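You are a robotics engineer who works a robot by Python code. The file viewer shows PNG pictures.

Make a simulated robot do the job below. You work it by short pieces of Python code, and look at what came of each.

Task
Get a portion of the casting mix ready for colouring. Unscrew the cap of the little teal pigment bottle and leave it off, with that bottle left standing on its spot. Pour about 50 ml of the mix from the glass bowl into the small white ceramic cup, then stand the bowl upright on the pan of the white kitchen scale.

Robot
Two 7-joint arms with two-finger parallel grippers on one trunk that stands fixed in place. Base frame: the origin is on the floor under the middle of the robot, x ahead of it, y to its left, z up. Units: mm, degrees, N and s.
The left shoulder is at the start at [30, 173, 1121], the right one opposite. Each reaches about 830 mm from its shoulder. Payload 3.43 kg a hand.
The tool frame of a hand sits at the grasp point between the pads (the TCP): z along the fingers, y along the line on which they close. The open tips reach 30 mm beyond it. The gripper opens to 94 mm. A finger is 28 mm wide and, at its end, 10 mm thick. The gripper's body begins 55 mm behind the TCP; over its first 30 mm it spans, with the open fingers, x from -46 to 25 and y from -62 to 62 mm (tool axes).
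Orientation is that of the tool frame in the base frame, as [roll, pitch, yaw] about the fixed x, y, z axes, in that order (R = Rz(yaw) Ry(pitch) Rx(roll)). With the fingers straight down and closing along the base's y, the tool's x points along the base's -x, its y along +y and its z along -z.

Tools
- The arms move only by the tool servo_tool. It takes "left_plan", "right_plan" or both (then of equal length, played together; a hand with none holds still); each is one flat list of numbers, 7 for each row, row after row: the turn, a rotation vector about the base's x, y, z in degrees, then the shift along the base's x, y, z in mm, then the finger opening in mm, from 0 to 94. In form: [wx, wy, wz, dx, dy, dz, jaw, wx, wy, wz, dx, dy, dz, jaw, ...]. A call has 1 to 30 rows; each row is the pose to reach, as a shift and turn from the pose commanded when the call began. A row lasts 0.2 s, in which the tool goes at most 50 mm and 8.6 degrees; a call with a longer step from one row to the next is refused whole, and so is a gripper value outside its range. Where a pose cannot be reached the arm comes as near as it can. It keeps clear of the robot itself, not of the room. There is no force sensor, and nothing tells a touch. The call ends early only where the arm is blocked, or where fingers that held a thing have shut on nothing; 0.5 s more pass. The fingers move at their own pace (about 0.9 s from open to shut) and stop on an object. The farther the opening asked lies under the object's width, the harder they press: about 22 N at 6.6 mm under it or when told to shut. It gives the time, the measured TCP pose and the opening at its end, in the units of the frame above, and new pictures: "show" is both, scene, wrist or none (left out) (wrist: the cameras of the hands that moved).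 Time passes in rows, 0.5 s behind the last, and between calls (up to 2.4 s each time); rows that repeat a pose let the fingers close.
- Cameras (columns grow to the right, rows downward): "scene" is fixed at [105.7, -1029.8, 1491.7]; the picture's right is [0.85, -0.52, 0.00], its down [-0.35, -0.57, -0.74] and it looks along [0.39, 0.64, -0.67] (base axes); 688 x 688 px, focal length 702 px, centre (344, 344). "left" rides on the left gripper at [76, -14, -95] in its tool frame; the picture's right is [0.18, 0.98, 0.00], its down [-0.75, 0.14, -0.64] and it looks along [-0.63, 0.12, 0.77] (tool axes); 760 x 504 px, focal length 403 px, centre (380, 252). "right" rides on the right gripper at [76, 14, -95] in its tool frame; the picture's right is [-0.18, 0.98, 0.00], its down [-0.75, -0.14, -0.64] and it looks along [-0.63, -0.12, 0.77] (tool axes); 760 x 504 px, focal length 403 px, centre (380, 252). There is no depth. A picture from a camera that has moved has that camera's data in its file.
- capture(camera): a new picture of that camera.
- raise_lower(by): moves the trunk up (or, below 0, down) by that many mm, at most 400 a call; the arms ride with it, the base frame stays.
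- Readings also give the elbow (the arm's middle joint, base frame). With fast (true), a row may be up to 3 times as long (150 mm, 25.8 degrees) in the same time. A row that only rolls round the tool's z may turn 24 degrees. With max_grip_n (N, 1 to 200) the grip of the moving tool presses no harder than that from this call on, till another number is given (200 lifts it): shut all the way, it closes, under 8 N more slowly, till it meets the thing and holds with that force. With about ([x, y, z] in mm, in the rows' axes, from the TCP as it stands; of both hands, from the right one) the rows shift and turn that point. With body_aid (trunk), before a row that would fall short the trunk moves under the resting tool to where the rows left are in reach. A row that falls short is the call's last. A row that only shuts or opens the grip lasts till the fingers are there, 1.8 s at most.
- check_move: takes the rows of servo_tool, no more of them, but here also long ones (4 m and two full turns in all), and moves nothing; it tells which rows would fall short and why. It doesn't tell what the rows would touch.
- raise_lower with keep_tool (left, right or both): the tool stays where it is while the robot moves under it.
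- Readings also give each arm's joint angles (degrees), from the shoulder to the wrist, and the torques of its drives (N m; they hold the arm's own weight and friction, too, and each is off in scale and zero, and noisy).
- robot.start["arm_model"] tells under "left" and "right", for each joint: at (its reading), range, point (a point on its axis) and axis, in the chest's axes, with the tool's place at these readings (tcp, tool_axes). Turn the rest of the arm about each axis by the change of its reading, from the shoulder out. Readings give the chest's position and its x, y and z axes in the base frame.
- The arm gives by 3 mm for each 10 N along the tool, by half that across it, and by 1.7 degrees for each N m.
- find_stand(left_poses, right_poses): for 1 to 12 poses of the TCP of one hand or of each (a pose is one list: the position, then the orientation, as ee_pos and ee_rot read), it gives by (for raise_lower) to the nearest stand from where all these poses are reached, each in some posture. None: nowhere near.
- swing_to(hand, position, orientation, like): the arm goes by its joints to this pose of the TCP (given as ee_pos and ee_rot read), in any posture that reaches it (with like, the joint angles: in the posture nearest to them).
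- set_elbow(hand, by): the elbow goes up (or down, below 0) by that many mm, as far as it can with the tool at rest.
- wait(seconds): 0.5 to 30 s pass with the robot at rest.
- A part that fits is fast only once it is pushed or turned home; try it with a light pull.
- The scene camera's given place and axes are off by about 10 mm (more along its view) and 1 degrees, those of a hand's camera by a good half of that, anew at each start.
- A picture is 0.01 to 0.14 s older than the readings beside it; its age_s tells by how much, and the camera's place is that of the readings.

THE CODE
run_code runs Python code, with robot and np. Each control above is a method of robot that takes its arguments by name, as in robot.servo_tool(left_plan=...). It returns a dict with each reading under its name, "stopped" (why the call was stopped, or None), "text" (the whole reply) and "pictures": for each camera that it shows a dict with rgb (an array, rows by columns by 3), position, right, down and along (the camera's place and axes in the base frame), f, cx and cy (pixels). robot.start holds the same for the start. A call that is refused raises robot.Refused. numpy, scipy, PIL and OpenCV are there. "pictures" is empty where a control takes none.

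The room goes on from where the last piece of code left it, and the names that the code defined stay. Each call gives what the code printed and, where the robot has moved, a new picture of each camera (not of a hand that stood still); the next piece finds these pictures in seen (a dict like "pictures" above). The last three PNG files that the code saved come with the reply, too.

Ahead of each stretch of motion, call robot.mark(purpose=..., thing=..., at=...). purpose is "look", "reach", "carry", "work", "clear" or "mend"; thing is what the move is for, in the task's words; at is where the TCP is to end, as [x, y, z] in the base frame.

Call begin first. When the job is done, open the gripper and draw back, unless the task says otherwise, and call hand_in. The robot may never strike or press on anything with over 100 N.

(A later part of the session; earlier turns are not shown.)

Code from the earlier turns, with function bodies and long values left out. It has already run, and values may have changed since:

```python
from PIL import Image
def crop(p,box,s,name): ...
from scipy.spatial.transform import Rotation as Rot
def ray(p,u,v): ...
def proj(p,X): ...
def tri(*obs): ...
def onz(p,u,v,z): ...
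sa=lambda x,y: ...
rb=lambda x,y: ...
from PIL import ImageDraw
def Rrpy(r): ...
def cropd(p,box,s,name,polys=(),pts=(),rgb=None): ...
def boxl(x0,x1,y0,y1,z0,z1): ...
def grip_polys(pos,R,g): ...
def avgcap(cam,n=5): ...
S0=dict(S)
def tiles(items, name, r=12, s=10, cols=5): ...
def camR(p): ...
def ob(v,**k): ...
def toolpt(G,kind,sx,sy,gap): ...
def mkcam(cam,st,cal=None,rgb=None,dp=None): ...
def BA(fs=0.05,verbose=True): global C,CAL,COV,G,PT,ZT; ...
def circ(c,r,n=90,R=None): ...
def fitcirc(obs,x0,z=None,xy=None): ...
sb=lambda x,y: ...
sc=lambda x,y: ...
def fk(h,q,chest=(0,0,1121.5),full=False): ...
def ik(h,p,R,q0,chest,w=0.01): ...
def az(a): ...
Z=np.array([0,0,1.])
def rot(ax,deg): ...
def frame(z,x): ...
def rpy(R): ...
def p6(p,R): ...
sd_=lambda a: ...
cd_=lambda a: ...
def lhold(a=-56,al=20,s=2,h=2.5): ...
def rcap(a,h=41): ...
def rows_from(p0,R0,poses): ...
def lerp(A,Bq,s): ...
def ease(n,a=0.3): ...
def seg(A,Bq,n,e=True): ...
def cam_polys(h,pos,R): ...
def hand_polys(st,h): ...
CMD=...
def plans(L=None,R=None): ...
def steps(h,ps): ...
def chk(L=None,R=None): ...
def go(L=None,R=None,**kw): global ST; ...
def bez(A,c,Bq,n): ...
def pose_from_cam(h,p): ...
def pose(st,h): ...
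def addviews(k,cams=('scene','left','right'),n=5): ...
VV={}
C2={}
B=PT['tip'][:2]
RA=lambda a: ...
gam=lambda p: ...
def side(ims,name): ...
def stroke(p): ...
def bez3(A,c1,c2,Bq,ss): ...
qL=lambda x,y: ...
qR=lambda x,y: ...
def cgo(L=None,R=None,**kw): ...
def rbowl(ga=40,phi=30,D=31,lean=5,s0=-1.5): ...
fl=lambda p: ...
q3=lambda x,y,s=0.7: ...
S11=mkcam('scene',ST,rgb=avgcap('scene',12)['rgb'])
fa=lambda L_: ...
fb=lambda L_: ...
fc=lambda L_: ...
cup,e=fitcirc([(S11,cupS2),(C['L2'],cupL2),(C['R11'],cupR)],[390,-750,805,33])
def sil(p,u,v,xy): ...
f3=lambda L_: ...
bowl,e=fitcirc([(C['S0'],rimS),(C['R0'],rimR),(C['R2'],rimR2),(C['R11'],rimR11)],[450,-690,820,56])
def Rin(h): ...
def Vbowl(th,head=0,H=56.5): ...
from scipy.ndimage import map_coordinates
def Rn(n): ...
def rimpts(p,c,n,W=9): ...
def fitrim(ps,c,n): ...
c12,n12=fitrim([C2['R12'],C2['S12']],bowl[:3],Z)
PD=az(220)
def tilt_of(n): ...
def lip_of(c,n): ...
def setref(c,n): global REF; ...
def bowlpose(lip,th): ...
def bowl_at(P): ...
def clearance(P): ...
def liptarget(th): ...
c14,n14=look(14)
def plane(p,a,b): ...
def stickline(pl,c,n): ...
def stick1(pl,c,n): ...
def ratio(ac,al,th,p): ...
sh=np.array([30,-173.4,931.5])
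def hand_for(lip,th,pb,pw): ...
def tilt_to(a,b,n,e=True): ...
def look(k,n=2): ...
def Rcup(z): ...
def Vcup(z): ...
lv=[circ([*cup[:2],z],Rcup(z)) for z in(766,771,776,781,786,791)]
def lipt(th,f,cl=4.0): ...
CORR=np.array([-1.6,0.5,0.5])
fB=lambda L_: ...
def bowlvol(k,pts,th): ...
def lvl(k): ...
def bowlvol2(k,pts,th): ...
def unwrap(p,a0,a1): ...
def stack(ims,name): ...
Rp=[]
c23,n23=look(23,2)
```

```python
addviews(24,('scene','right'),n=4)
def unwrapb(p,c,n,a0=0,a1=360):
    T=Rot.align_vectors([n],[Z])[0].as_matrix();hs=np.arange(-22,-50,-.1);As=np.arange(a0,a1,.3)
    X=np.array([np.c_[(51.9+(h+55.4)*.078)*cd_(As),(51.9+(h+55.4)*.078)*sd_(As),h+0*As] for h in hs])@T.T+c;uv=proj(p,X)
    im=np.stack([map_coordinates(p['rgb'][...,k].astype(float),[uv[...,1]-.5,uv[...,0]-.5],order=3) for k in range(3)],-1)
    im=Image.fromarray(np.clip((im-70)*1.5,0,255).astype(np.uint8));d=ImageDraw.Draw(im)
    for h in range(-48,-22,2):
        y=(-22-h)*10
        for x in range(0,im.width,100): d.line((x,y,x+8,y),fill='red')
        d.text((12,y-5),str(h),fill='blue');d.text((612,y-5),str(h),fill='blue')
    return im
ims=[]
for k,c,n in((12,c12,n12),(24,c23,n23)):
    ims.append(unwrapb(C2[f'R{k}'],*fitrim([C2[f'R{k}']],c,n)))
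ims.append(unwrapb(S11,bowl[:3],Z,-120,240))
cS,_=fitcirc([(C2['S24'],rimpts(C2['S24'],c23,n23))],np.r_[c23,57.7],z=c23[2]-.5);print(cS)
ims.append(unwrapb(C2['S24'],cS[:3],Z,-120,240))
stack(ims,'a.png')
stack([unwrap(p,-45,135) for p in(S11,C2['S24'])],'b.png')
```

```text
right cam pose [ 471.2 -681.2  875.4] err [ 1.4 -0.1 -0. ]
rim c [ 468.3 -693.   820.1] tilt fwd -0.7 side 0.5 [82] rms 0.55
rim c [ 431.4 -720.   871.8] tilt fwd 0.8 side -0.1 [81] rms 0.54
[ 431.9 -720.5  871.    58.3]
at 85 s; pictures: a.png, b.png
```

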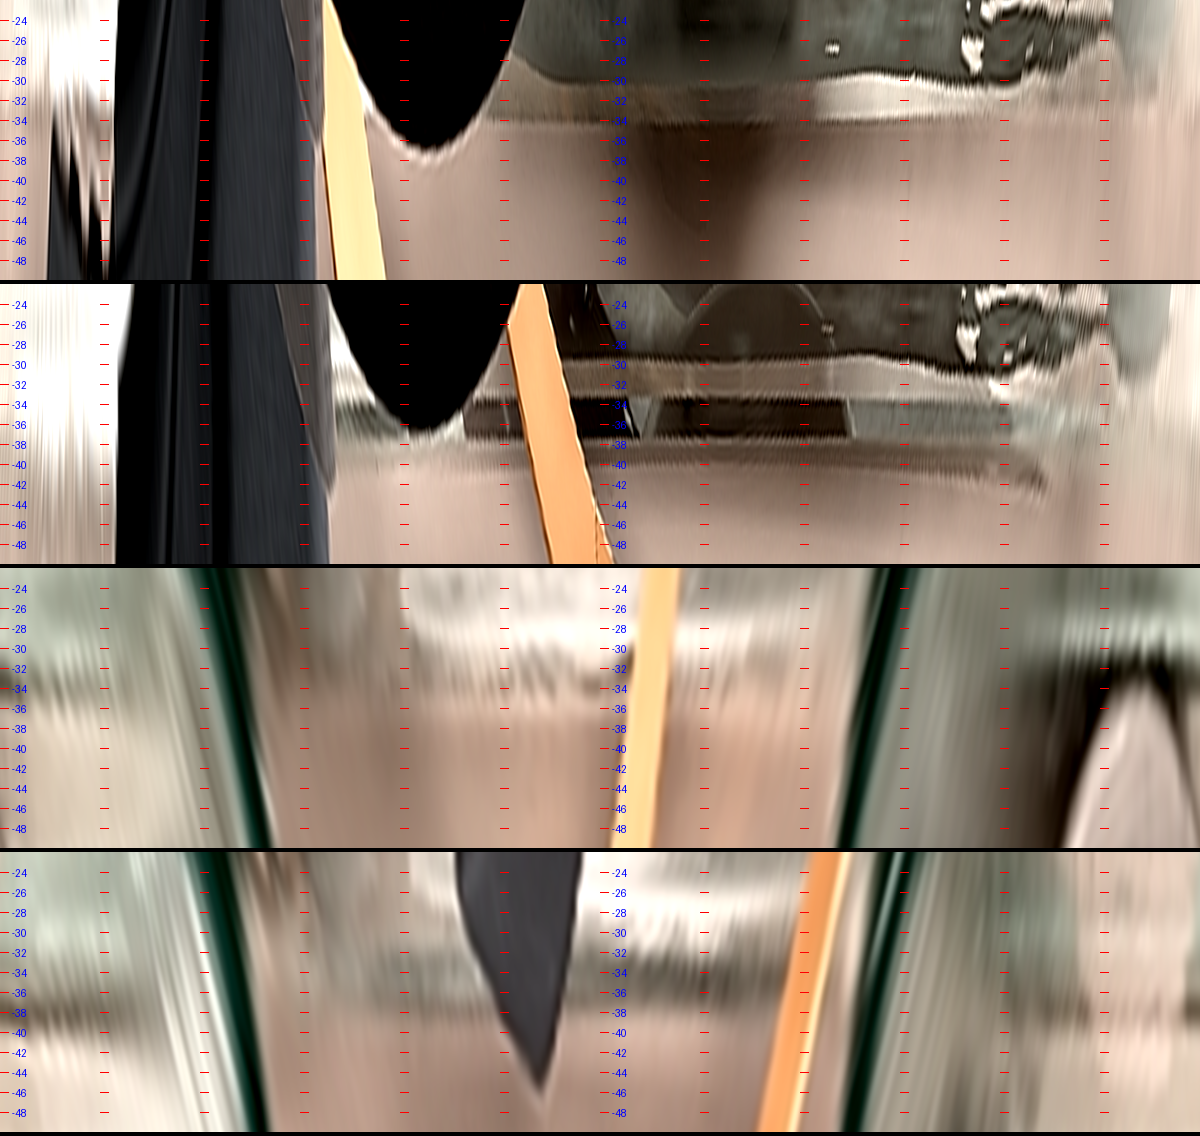

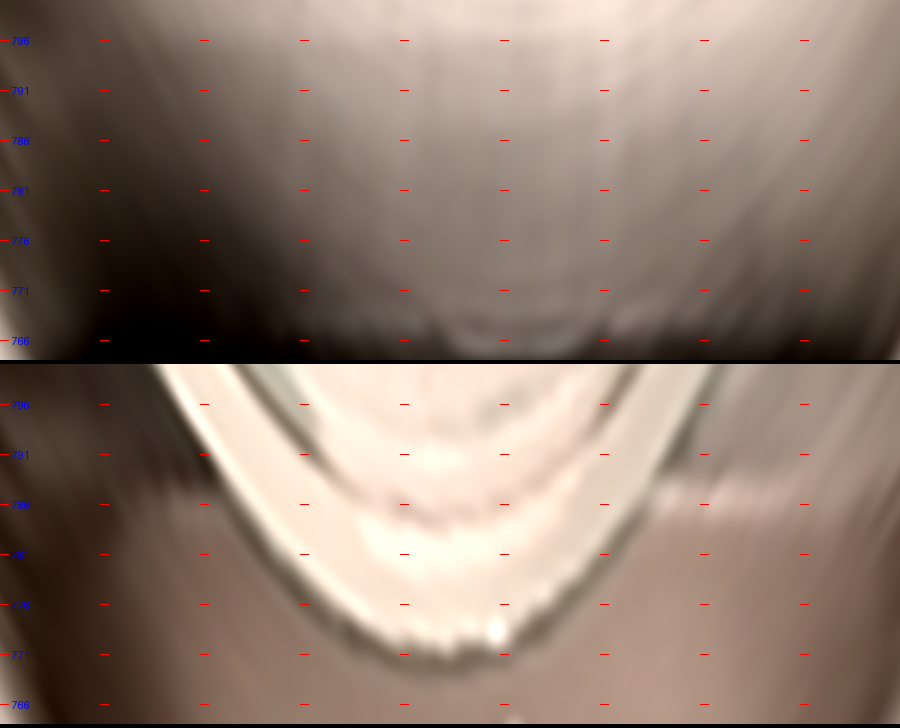

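```python
A=CMD['right'];cA=np.array([431.5,-720.4,871.6]);cE=np.array([652.3,-412.2,839.3])
def carry(c,yaw):
    T=rot(Z,yaw);return (c+T@(A[0]-cA),T@A[1],0)
N=30;Rp=[]
for i in range(1,N+1):
    t=min(1,i/25);s=t*t*(3-2*t);tz=np.clip((i-15)/15,0,1);sz=1-(1-tz*tz*(3-2*tz))*(1-.4*tz);tu=min(1,i/10)
    c=cA+(cE-cA)*s;top=cA[2]+18*tu*tu*(3-2*tu);c[2]=top+(cE[2]-top)*sz
    Rp.append(carry(c,18*s))
    if i%2==0: print(i,c,'base z',round(c[2]-59.4,1),'to bottle',round(np.hypot(*(c[:2]-B))),'reach',round(np.linalg.norm(Rp[-1][0]-Rp[-1][1]@Z*205-sh)))
robot.mark(purpose='carry',thing='glass bowl to the pan of the white kitchen scale',at=fl(Rp[-1][0]))
cgo(None,Rp)
addviews(25,n=3)
PDs=PD;c25,n25=fitrim([C2['R25'],C2['S25']],cE,Z)
cropd(C2['S25'],(320,230,520,440),5,'a.png')
cropd(C2['S25'],(350,470,500,640),6,'b.png')
cropd(C2['L25'],(60,0,420,80),3,'c.png')
```

```text
2 [ 435.5 -714.8  873.5] base z 814.1 to bottle 220 reach 581
4 [ 446.6 -699.3  877.9] base z 818.5 to bottle 202 reach 578
6 [ 463.5 -675.7  883.3] base z 823.9 to bottle 176 reach 573
8 [ 484.9 -645.9  887.7] base z 828.3 to bottle 144 reach 569
10 [ 509.2 -611.9  889.6] base z 830.2 to bottle 112 reach 566
12 [ 535.3 -575.5  889.6] base z 830.2 to bottle 88 reach 565
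14 [ 561.7 -538.7  889.6] base z 830.2 to bottle 82 reach 568
16 [ 587.1 -503.3  887.6] base z 828.2 to bottle 98 reach 573
18 [ 610.1 -471.2  880.8] base z 821.4 to bottle 125 reach 578
20 [ 629.3 -444.3  871.6] base z 812.2 to bottle 152 reach 584
22 [ 643.5 -424.4  861.8] base z 802.4 to bottle 173 reach 589
24 [ 651.3 -413.6  852.8] base z 793.4 to bottle 185 reach 591
26 [ 652.3 -412.2  845.5] base z 786.1 to bottle 186 reach 591
28 [ 652.3 -412.2  840.9] base z 781.5 to bottle 186 reach 590
30 [ 652.3 -412.2  839.3] base z 779.9 to bottle 186 reach 590
t 91.9 stopped None chest [-0.0, 0.4, 932.9]
left [ 392.2 -255.   834.3] err [ 0.2  0.  -0.7] [-0.1 -0.2 -0.3] gap 60.5 
   q [2.0, 78.4, 57.3, 120.8, 16.8, -60.1, 97.1] tau [-5.0, -12.7, 6.36, -1.44, -0.79, 0.0, -0.03]
right [ 678.  -363.8  841.9] err [ 1.4 -0.8 -1.3] [ 0.2 -0.2  0.1] gap 8.1 
   q [29.4, 63.9, 58.8, 51.3, -96.7, 73.3, -132.1] tau [-7.5, -19.58, 6.42, -2.78, -1.19, -0.43, -0.04]
left cam pose [ 392.2 -254.2  834.8] err [ 0.2  0.8 -0.2]
right cam pose [ 679.3 -363.4  842.4] err [ 2.7 -0.4 -0.8]
rim c [ 653.8 -412.6  838.4] tilt fwd 1.1 side 0.0 [82, 0] rms 0.40
at 92 s; pictures: scene, right, a.png, b.png, c.png
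```

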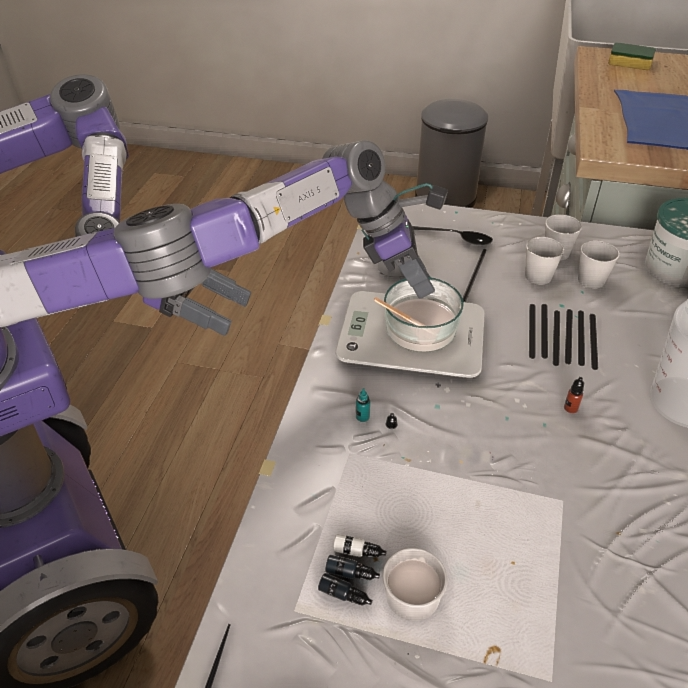

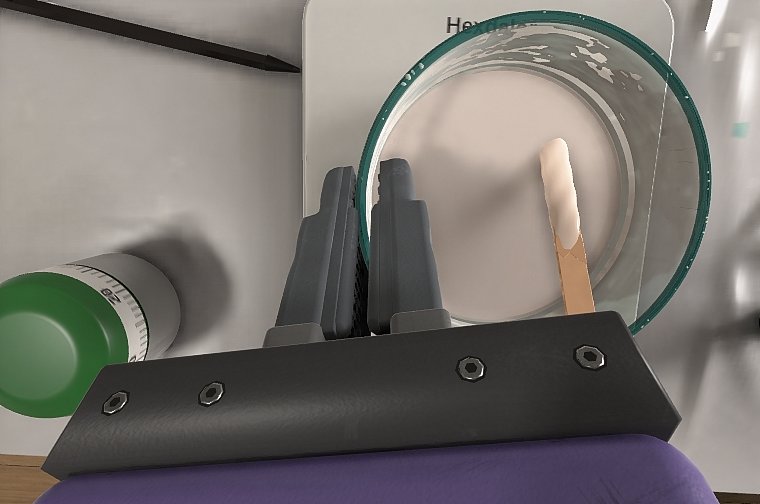

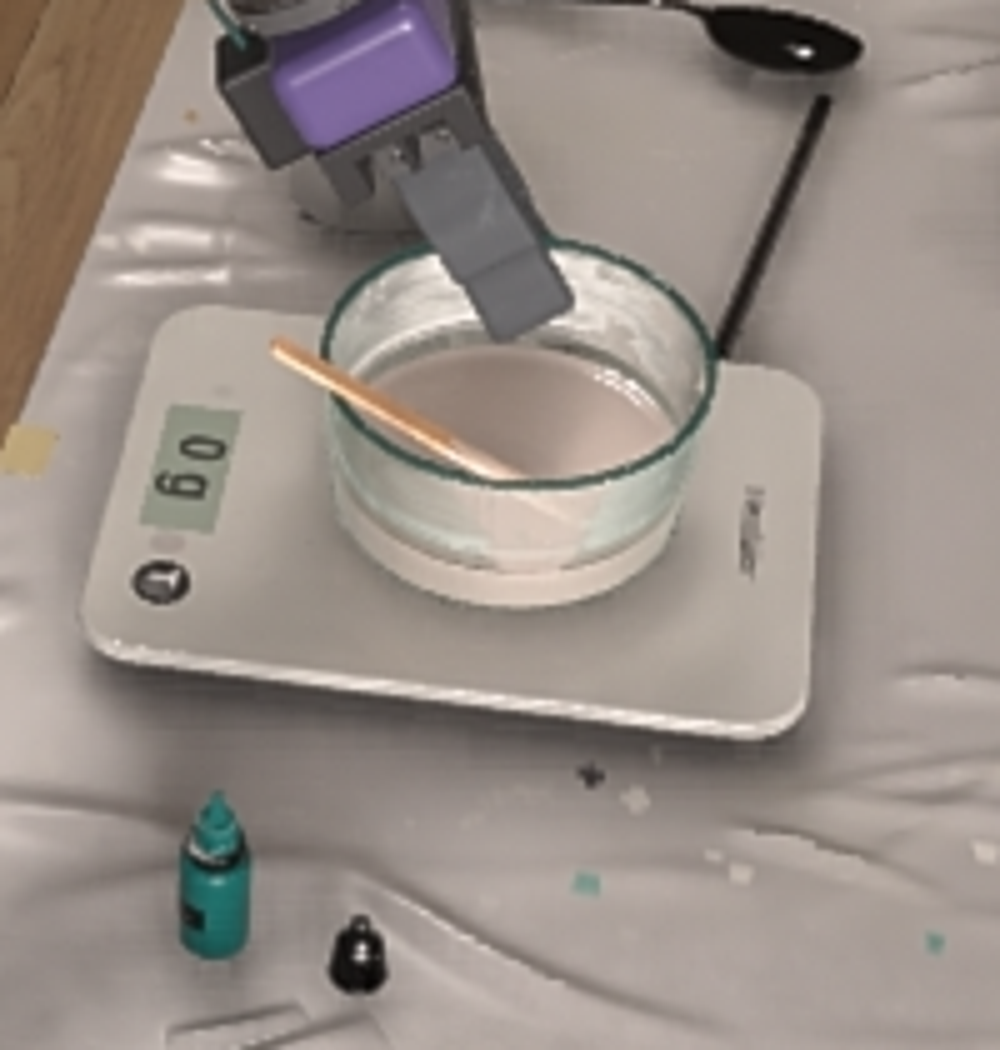

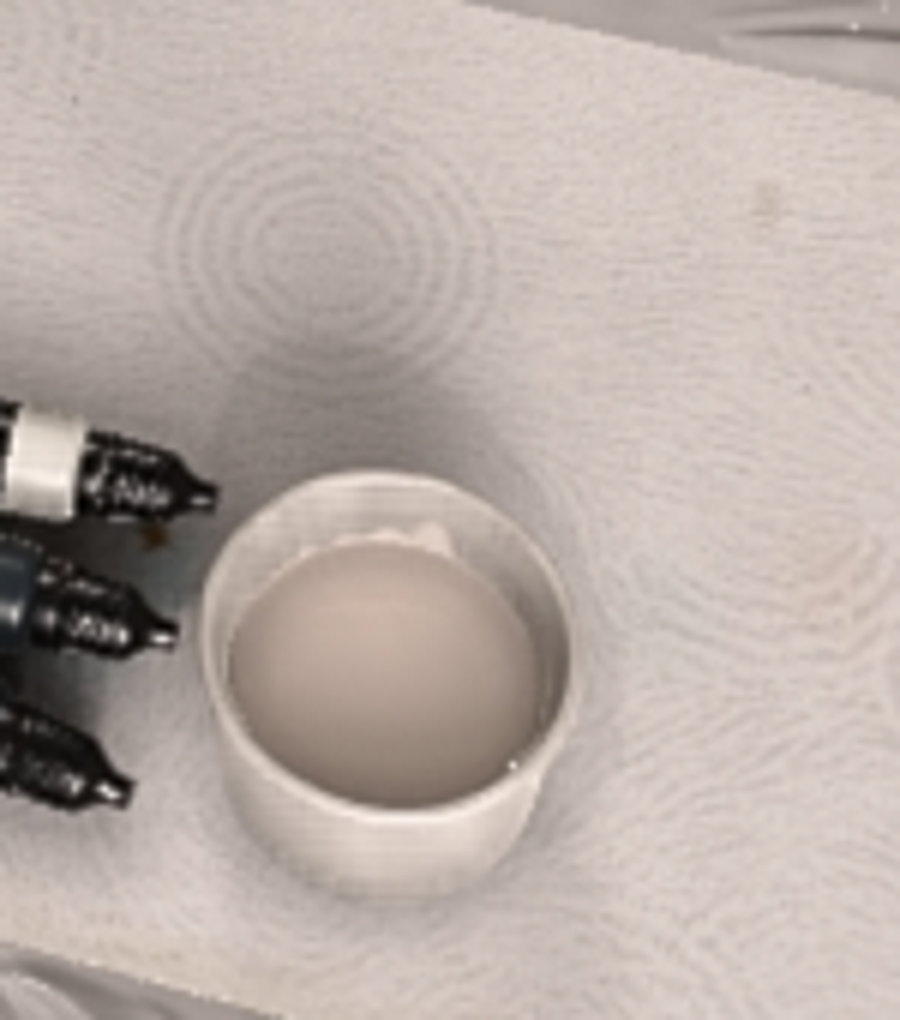

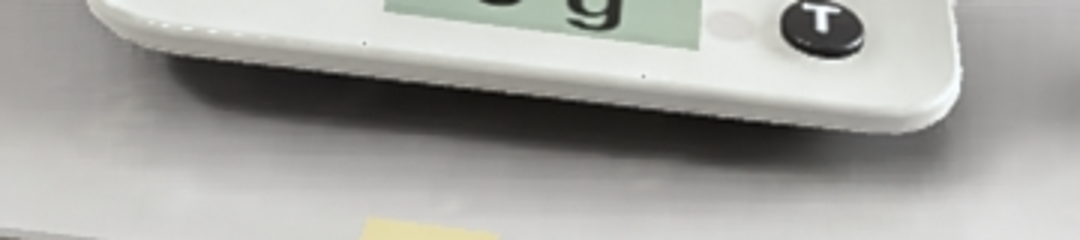

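```python
A=CMD['right']
robot.mark(purpose='carry',thing='glass bowl to the pan of the white kitchen scale',at=fl(A[0]-Z*2.5))
cgo(None,[(A[0]-Z*d,A[1],0) for d in(1,2,2.5)])
addviews(26,n=3)
fitrim([C2['R26']],cE,Z)
cropd(C2['S26'],(320,250,500,390),6,'a.png')
```

```text
t 92.9 stopped None chest [-0.1, 0.5, 932.9]
left [ 392.1 -254.9  834.4] err [ 0.1  0.1 -0.6] [-0.1 -0.2 -0.3] gap 60.5 
   q [2.0, 78.4, 57.3, 120.8, 16.8, -60.1, 97.1] tau [-4.78, -12.62, 6.42, -1.33, -0.79, 0.03, -0.03]
right [ 677.7 -361.6  839.7] err [ 1.1  1.4 -1. ] [-0.1 -0.2  0.3] gap 8.1 
   q [29.4, 64.1, 58.5, 51.5, -96.9, 73.2, -132.0] tau [-6.47, -19.08, 6.09, -2.85, -0.81, -0.19, 0.03]
left cam pose [ 392.1 -254.2  834.9] err [ 0.1  0.8 -0.1]
right cam pose [ 679.7 -364.1  840.1] err [ 3.1 -1.1 -0.6]
rim c [ 654.6 -413.5  836.7] tilt fwd 0.3 side -0.2 [82] rms 0.39
at 93 s; pictures: scene, a.png
```

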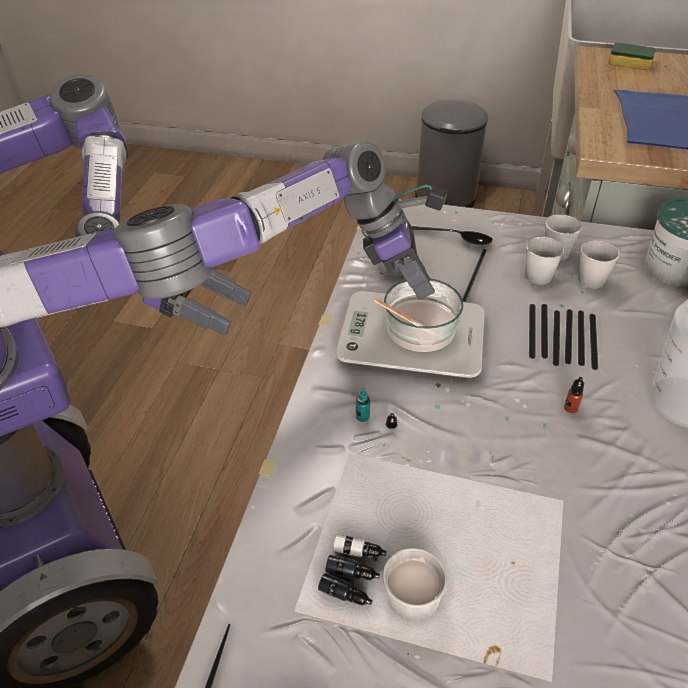

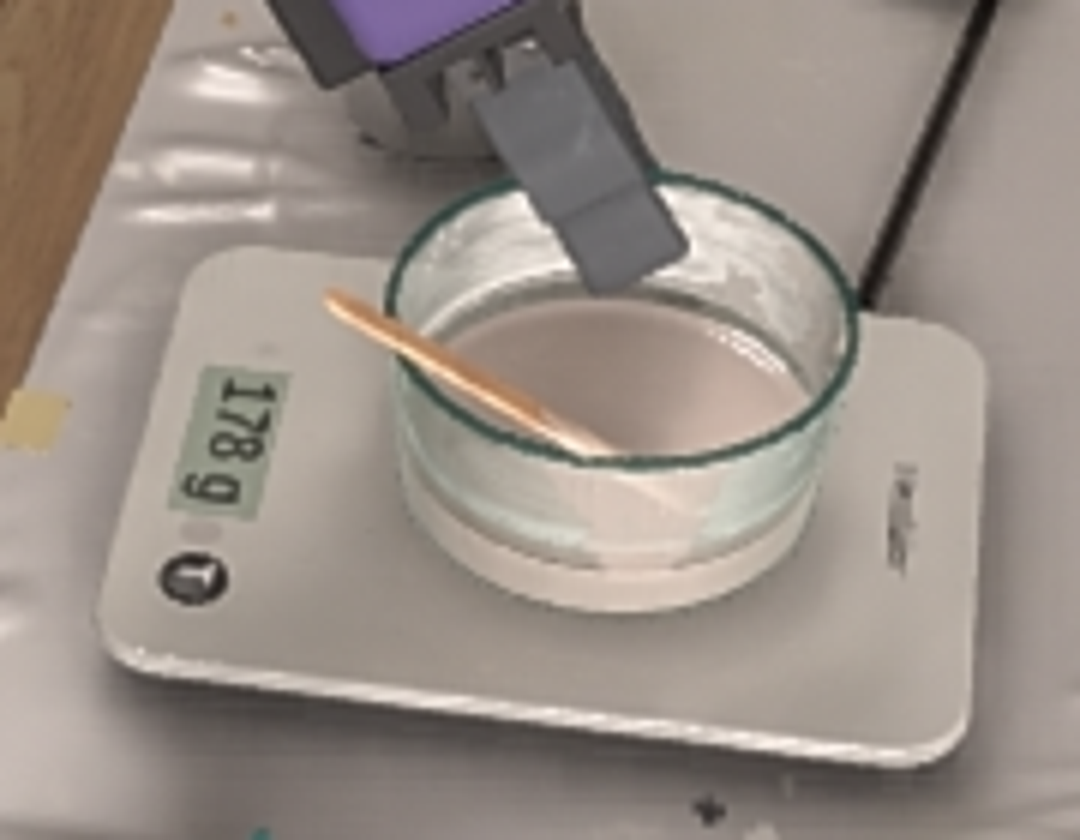

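```python
A=CMD['right'];o=(A[0]-Z*0.7,A[1],30);tz=A[1]@Z
E=(o[0]+[-95,5,135],A[1],50)
Rp=[(o[0],o[1],0),o,o]+bez3(o,o[0]-tz*60,o[0]-tz*120,E,ease(10,.35))
robot.mark(purpose='clear',thing='glass bowl',at=fl(E[0]))
cgo(None,Rp)
addviews(27,n=5)
cropd(C2['S27'],(320,230,520,440),5,'a.png')
cropd(C2['S27'],(378,535,452,625),10,'b.png',lv)
side([Image.fromarray(S0['rgb']),Image.fromarray(C2['S27']['rgb'])],'c.png')
```

```text
t 96.3 stopped None chest [-0.5, 0.4, 932.0]
left [ 391.5 -254.9  835.2] err [-0.5  0.1  0.2] [-0.1 -0.2 -0.3] gap 60.5 
   q [1.9, 78.2, 57.5, 120.9, 17.2, -60.0, 97.0] tau [-4.93, -12.86, 6.37, -1.6, -0.79, -0.08, -0.04]
right [ 583.1 -358.3  974.2] err [ 1.5 -0.3 -0.8] [ 0.  -0.3 -0.1] gap 49.3 
   q [41.3, 42.6, 68.9, 74.7, -86.0, 82.8, -126.8] tau [-5.23, -14.36, 6.71, -3.31, -0.59, -0.24, 0.09]
left cam pose [ 391.6 -254.2  835.7] err [-0.4  0.8  0.7]
right cam pose [ 583.5 -357.5  974.9] err [ 1.9  0.5 -0. ]
at 96 s; pictures: scene, right, a.png, b.png, c.png
```

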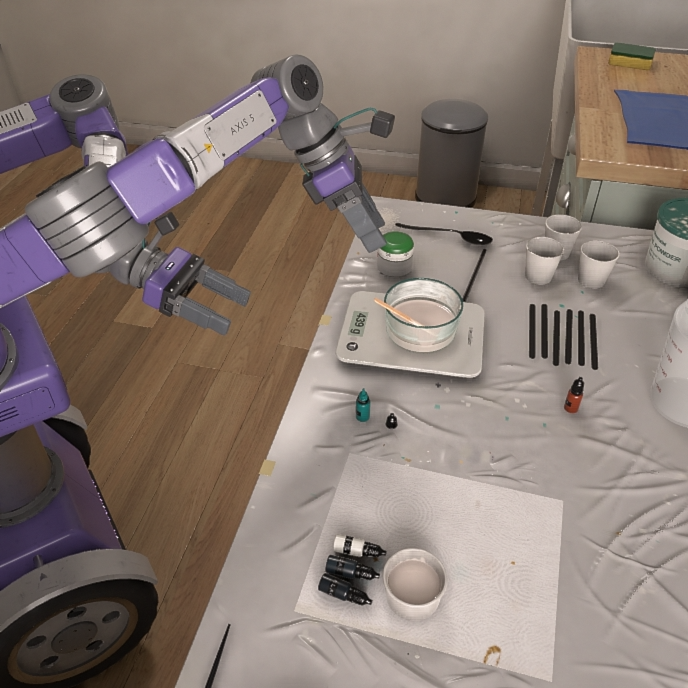

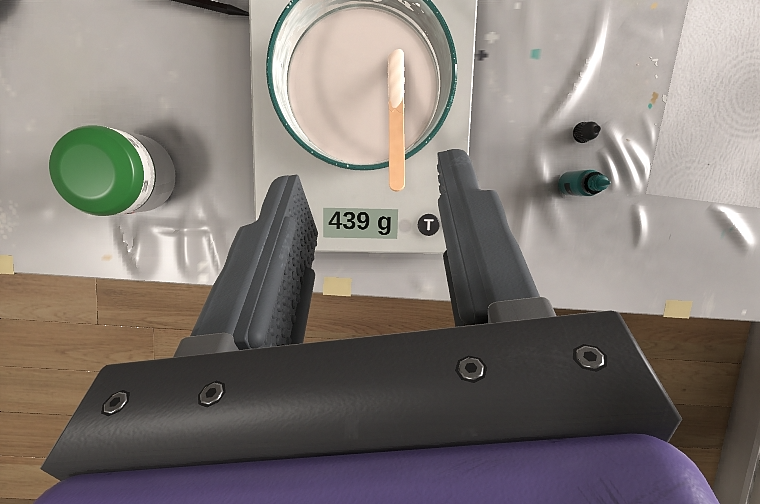

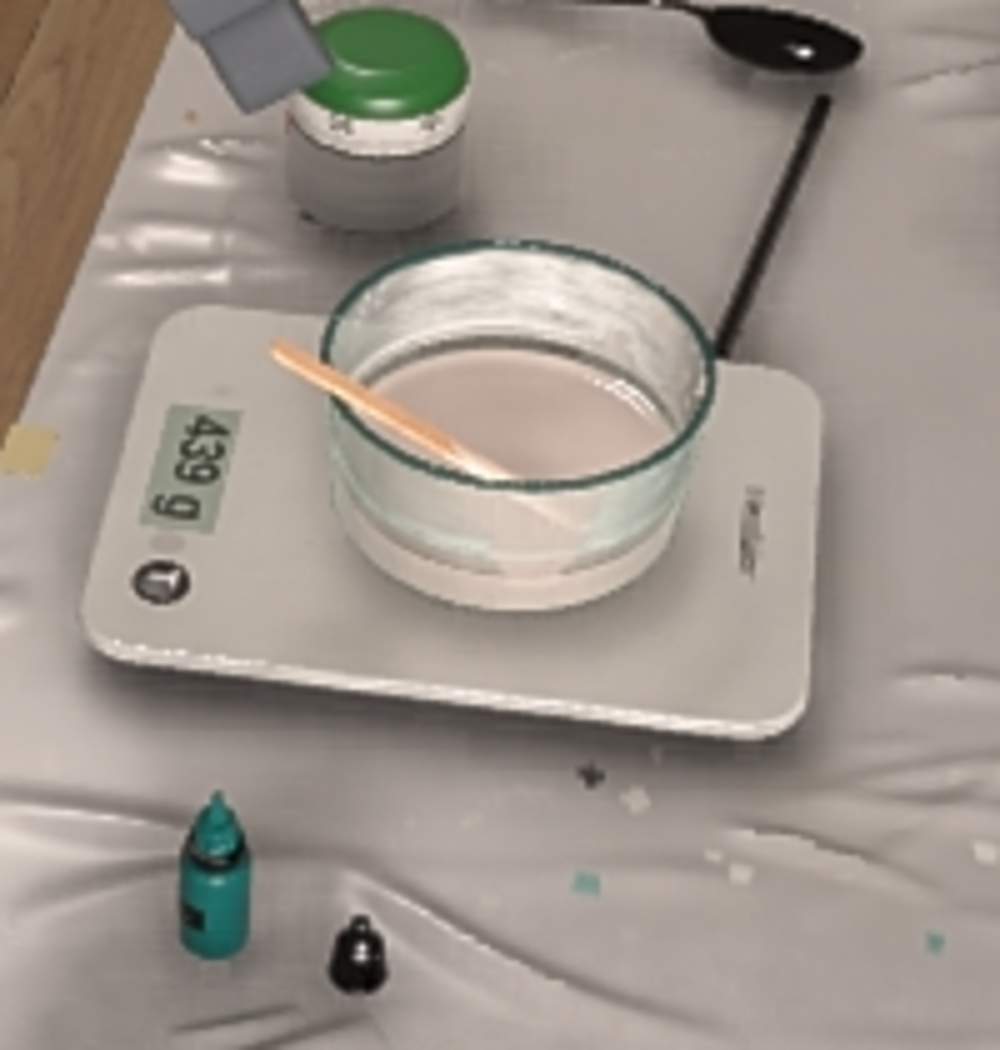

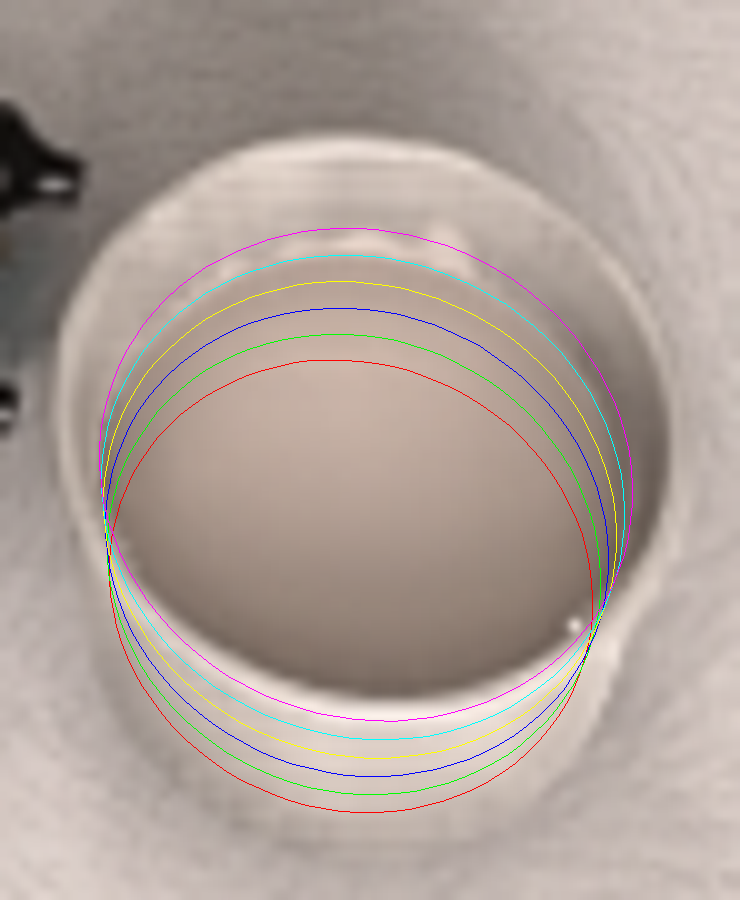

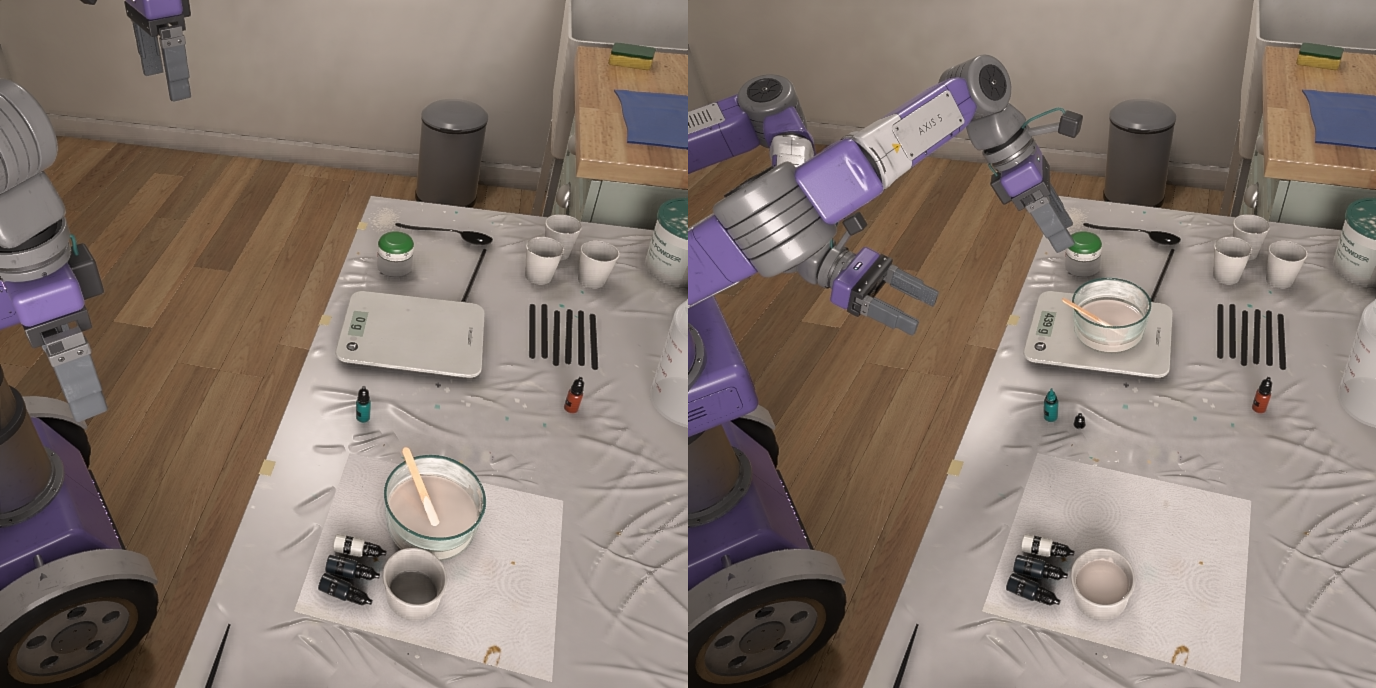

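Request:
hand_in()

```text
Handed in.
```

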